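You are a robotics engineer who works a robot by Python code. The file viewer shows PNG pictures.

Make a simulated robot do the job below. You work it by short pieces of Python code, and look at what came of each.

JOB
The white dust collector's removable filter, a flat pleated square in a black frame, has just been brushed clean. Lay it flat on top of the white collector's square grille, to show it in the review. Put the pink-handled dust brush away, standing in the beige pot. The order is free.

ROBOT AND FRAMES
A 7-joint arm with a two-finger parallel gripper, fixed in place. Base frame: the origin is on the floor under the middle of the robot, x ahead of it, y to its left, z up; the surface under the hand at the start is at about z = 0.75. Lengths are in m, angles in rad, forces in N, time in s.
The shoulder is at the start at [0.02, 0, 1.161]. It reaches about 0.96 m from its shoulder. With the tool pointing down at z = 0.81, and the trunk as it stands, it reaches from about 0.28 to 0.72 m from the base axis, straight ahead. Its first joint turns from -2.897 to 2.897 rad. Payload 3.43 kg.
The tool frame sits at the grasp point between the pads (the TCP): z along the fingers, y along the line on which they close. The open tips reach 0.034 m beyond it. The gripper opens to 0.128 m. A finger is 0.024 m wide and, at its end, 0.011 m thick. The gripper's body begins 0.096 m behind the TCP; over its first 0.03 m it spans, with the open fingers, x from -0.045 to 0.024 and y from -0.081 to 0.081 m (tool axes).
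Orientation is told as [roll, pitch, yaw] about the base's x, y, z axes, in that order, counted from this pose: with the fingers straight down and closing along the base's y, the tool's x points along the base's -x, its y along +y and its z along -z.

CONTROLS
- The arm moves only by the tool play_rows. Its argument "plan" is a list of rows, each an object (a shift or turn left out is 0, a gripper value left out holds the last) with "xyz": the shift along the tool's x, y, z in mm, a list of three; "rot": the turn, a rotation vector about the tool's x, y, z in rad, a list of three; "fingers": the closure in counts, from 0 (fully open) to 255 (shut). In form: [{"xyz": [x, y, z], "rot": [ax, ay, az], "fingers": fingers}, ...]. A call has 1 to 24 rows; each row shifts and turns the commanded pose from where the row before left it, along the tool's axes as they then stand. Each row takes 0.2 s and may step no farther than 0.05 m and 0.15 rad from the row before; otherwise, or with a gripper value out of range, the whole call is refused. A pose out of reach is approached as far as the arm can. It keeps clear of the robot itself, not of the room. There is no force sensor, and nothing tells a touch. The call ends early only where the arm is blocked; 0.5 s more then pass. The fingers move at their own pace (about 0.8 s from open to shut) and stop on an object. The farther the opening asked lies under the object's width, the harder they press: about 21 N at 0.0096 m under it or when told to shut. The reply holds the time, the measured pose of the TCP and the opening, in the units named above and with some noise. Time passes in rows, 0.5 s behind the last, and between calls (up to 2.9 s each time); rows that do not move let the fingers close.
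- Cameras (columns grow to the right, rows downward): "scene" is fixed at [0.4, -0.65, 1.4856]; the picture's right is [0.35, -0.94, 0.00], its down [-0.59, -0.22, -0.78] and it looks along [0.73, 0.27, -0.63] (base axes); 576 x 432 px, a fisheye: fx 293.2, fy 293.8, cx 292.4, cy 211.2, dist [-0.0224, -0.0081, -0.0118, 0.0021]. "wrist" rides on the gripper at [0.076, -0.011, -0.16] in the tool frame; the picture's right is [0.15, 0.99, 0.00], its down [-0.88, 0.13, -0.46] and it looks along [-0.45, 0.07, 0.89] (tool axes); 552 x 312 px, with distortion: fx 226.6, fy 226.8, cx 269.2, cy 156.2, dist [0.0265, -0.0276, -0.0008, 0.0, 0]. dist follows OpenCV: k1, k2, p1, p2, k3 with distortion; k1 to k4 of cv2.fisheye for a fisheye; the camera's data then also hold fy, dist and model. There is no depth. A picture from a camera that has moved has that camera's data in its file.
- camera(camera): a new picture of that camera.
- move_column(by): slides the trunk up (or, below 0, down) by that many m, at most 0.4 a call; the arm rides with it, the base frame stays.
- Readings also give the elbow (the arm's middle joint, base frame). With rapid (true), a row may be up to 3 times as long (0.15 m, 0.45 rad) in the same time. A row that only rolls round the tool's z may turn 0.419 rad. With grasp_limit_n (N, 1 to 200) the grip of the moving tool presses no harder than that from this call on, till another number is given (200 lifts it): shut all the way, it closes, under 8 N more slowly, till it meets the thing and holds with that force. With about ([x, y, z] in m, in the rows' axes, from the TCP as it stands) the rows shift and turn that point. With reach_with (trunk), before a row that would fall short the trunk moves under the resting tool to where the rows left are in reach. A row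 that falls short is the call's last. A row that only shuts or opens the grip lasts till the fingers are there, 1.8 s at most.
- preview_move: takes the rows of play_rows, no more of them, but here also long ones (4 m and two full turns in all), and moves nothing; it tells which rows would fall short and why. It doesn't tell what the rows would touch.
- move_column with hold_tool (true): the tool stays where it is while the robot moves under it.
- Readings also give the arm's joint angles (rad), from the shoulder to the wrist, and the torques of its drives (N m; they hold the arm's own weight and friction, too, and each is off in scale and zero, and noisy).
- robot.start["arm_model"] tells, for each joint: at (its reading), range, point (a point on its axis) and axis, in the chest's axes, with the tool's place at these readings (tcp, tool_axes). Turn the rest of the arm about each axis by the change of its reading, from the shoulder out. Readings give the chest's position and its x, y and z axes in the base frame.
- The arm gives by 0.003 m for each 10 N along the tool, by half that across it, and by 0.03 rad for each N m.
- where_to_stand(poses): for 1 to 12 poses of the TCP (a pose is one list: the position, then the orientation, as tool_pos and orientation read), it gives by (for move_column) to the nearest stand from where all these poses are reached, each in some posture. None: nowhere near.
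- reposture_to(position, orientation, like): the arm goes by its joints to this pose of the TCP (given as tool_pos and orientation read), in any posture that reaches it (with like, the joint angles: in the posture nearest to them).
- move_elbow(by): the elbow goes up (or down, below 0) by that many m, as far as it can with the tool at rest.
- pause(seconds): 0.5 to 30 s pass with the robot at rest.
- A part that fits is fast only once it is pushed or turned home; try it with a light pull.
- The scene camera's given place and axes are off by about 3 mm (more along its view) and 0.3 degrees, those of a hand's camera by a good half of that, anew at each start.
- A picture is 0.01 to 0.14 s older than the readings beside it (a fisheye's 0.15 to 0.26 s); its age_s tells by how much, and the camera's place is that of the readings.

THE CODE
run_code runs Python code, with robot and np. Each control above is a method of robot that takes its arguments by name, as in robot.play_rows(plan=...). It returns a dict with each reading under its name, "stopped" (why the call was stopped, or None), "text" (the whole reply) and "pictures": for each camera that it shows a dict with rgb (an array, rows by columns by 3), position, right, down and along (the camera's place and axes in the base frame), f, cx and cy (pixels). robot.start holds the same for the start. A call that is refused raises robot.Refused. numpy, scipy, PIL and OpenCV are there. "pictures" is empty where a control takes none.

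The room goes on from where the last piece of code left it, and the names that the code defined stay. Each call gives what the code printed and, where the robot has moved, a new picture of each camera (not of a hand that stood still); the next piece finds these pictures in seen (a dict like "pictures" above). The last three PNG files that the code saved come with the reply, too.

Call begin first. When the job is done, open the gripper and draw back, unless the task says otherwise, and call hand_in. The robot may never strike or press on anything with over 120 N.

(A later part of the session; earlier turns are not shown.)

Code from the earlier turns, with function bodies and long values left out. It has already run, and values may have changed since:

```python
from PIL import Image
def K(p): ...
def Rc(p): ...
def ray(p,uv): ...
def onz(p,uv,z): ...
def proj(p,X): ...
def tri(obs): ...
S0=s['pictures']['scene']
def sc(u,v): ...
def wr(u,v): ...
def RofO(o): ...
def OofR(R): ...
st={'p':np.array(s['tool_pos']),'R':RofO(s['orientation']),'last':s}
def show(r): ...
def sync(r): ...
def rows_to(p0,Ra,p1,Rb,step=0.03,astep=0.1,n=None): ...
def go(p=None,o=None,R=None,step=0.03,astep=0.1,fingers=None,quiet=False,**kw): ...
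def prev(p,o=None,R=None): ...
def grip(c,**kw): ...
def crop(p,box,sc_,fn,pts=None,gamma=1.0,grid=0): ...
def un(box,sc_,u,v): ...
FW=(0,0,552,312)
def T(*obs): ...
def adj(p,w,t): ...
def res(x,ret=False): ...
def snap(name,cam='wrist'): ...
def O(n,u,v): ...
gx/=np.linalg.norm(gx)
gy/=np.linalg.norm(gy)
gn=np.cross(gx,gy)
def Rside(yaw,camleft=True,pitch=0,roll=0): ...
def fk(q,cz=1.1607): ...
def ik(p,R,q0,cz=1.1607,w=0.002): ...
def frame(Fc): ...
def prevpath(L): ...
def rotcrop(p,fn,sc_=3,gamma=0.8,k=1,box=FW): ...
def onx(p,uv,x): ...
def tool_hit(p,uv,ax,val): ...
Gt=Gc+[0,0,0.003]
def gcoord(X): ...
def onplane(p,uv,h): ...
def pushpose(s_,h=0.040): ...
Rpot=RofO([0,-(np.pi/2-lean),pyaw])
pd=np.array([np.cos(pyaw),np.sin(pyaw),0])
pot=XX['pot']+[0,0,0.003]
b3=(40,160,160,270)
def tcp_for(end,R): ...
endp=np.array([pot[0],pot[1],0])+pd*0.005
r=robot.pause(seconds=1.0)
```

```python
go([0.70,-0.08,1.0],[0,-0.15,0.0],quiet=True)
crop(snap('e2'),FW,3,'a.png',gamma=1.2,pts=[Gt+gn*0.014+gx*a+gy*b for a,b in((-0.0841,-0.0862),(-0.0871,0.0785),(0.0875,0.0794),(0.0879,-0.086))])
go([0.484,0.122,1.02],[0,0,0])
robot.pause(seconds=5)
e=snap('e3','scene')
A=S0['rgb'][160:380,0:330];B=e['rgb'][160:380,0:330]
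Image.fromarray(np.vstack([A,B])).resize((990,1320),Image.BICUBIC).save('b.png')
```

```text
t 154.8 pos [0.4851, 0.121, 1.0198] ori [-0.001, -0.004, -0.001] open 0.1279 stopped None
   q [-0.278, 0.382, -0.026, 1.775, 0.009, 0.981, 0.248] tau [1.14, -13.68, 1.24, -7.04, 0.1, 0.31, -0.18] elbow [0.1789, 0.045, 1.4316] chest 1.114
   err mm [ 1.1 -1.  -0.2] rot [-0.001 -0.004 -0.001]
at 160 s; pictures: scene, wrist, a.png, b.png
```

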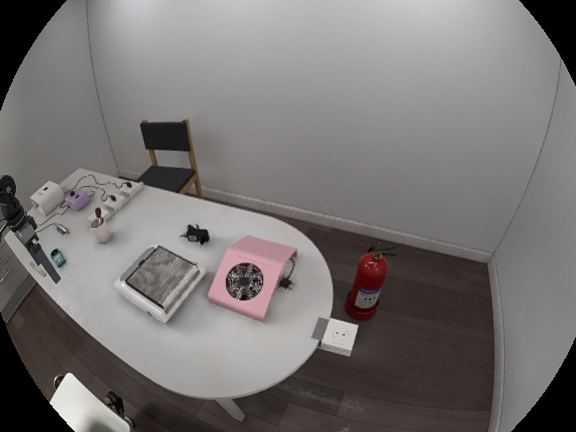

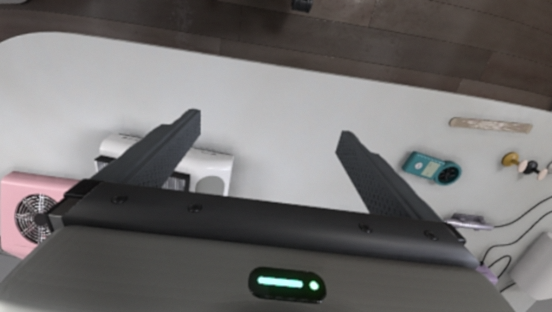

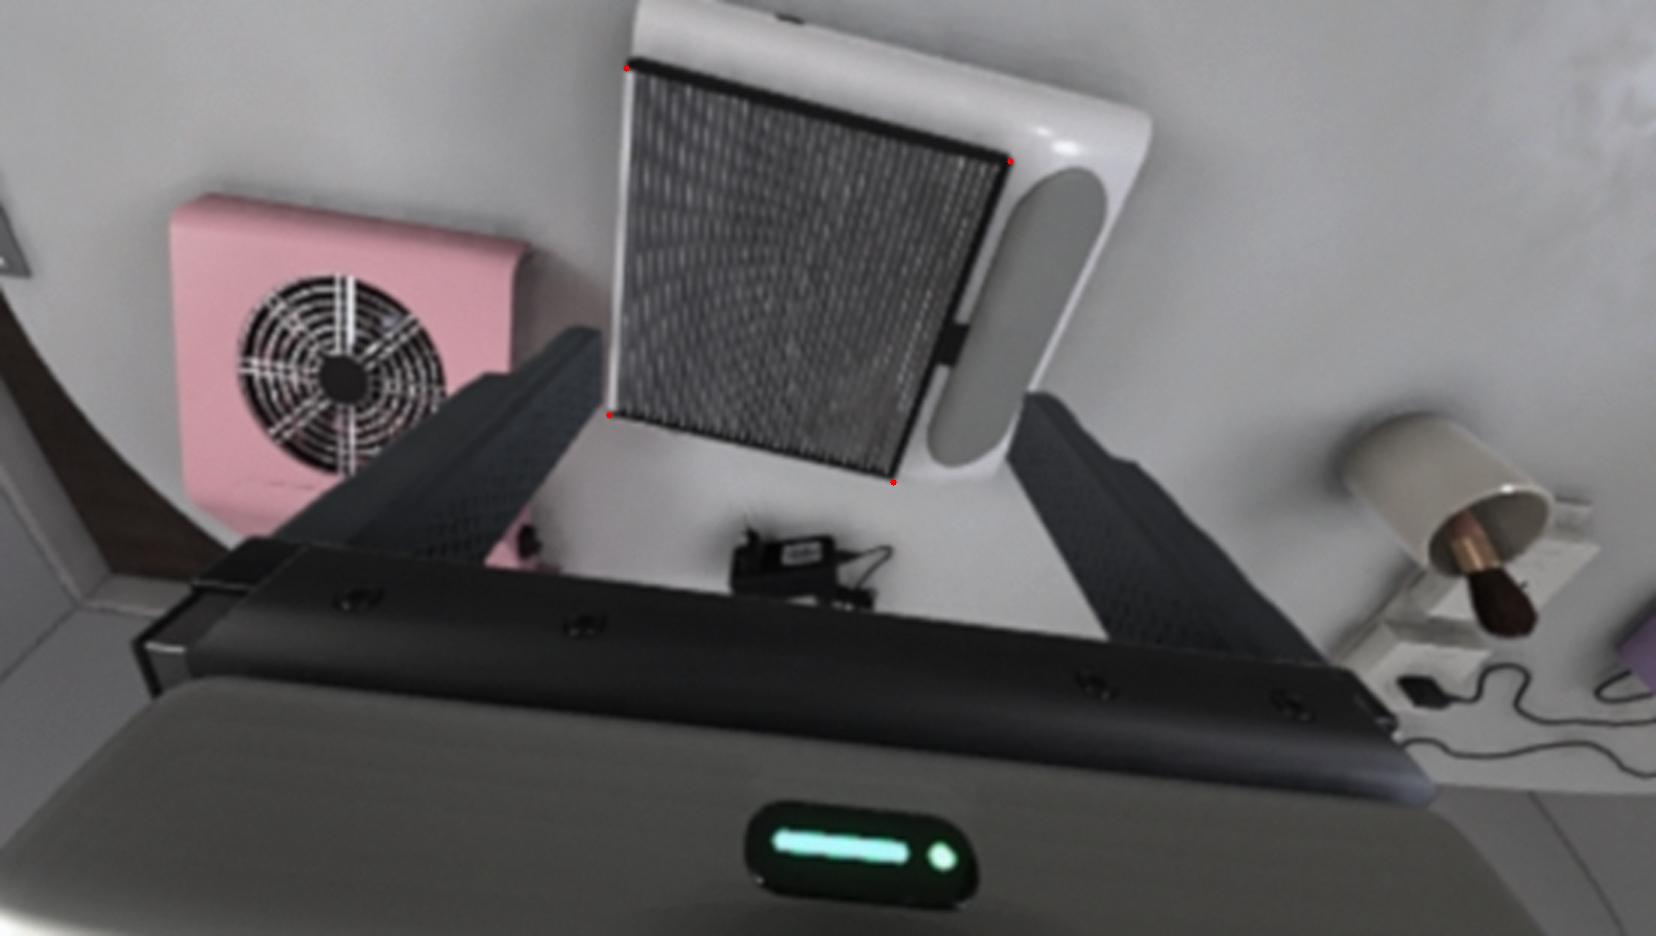

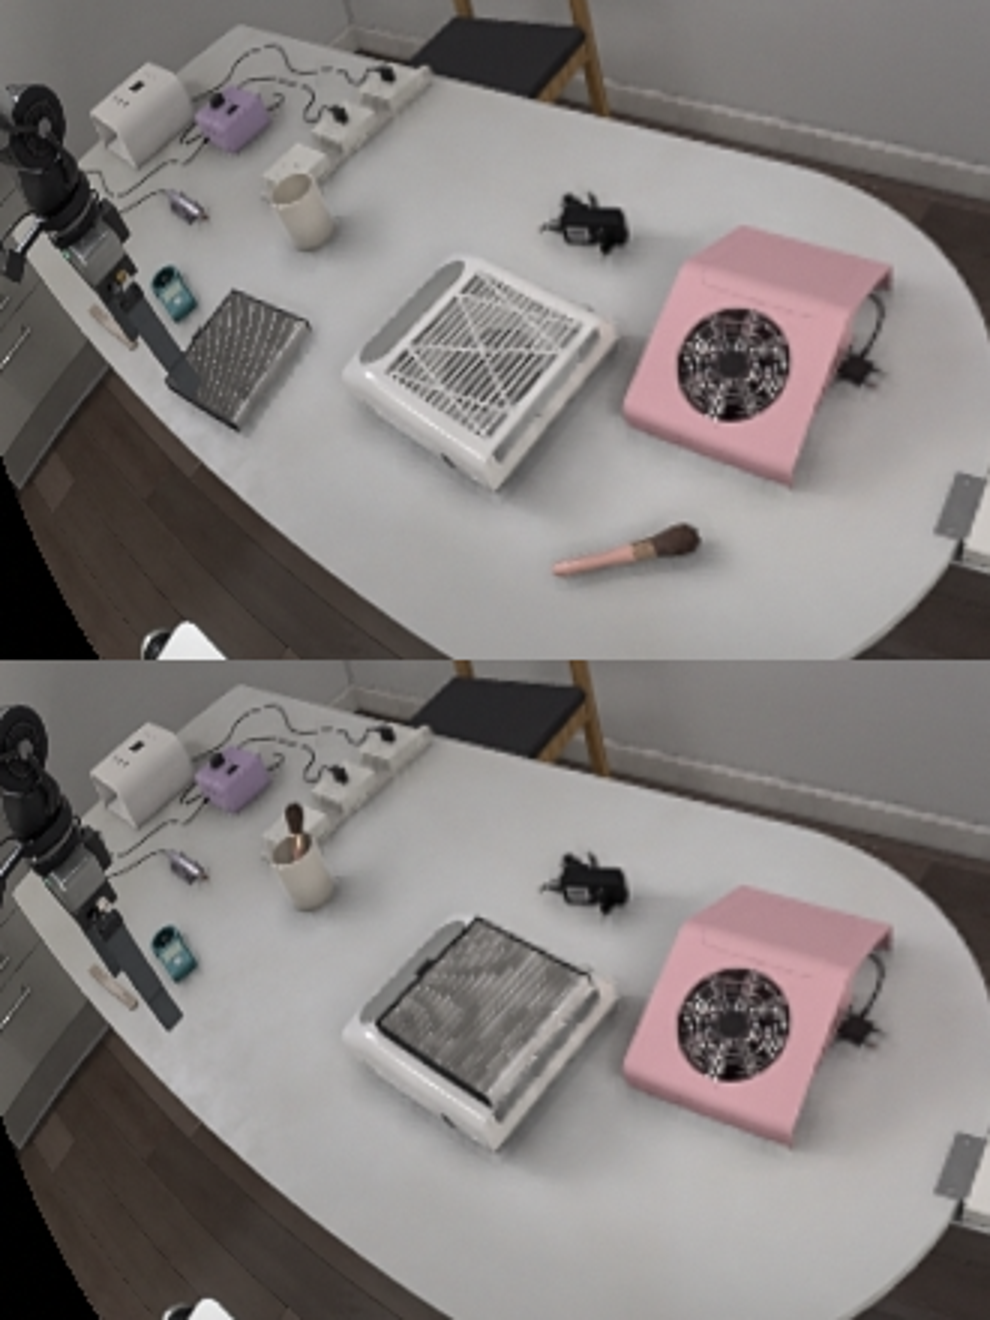

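Request:
hand_in()

```text
Handed in.
```

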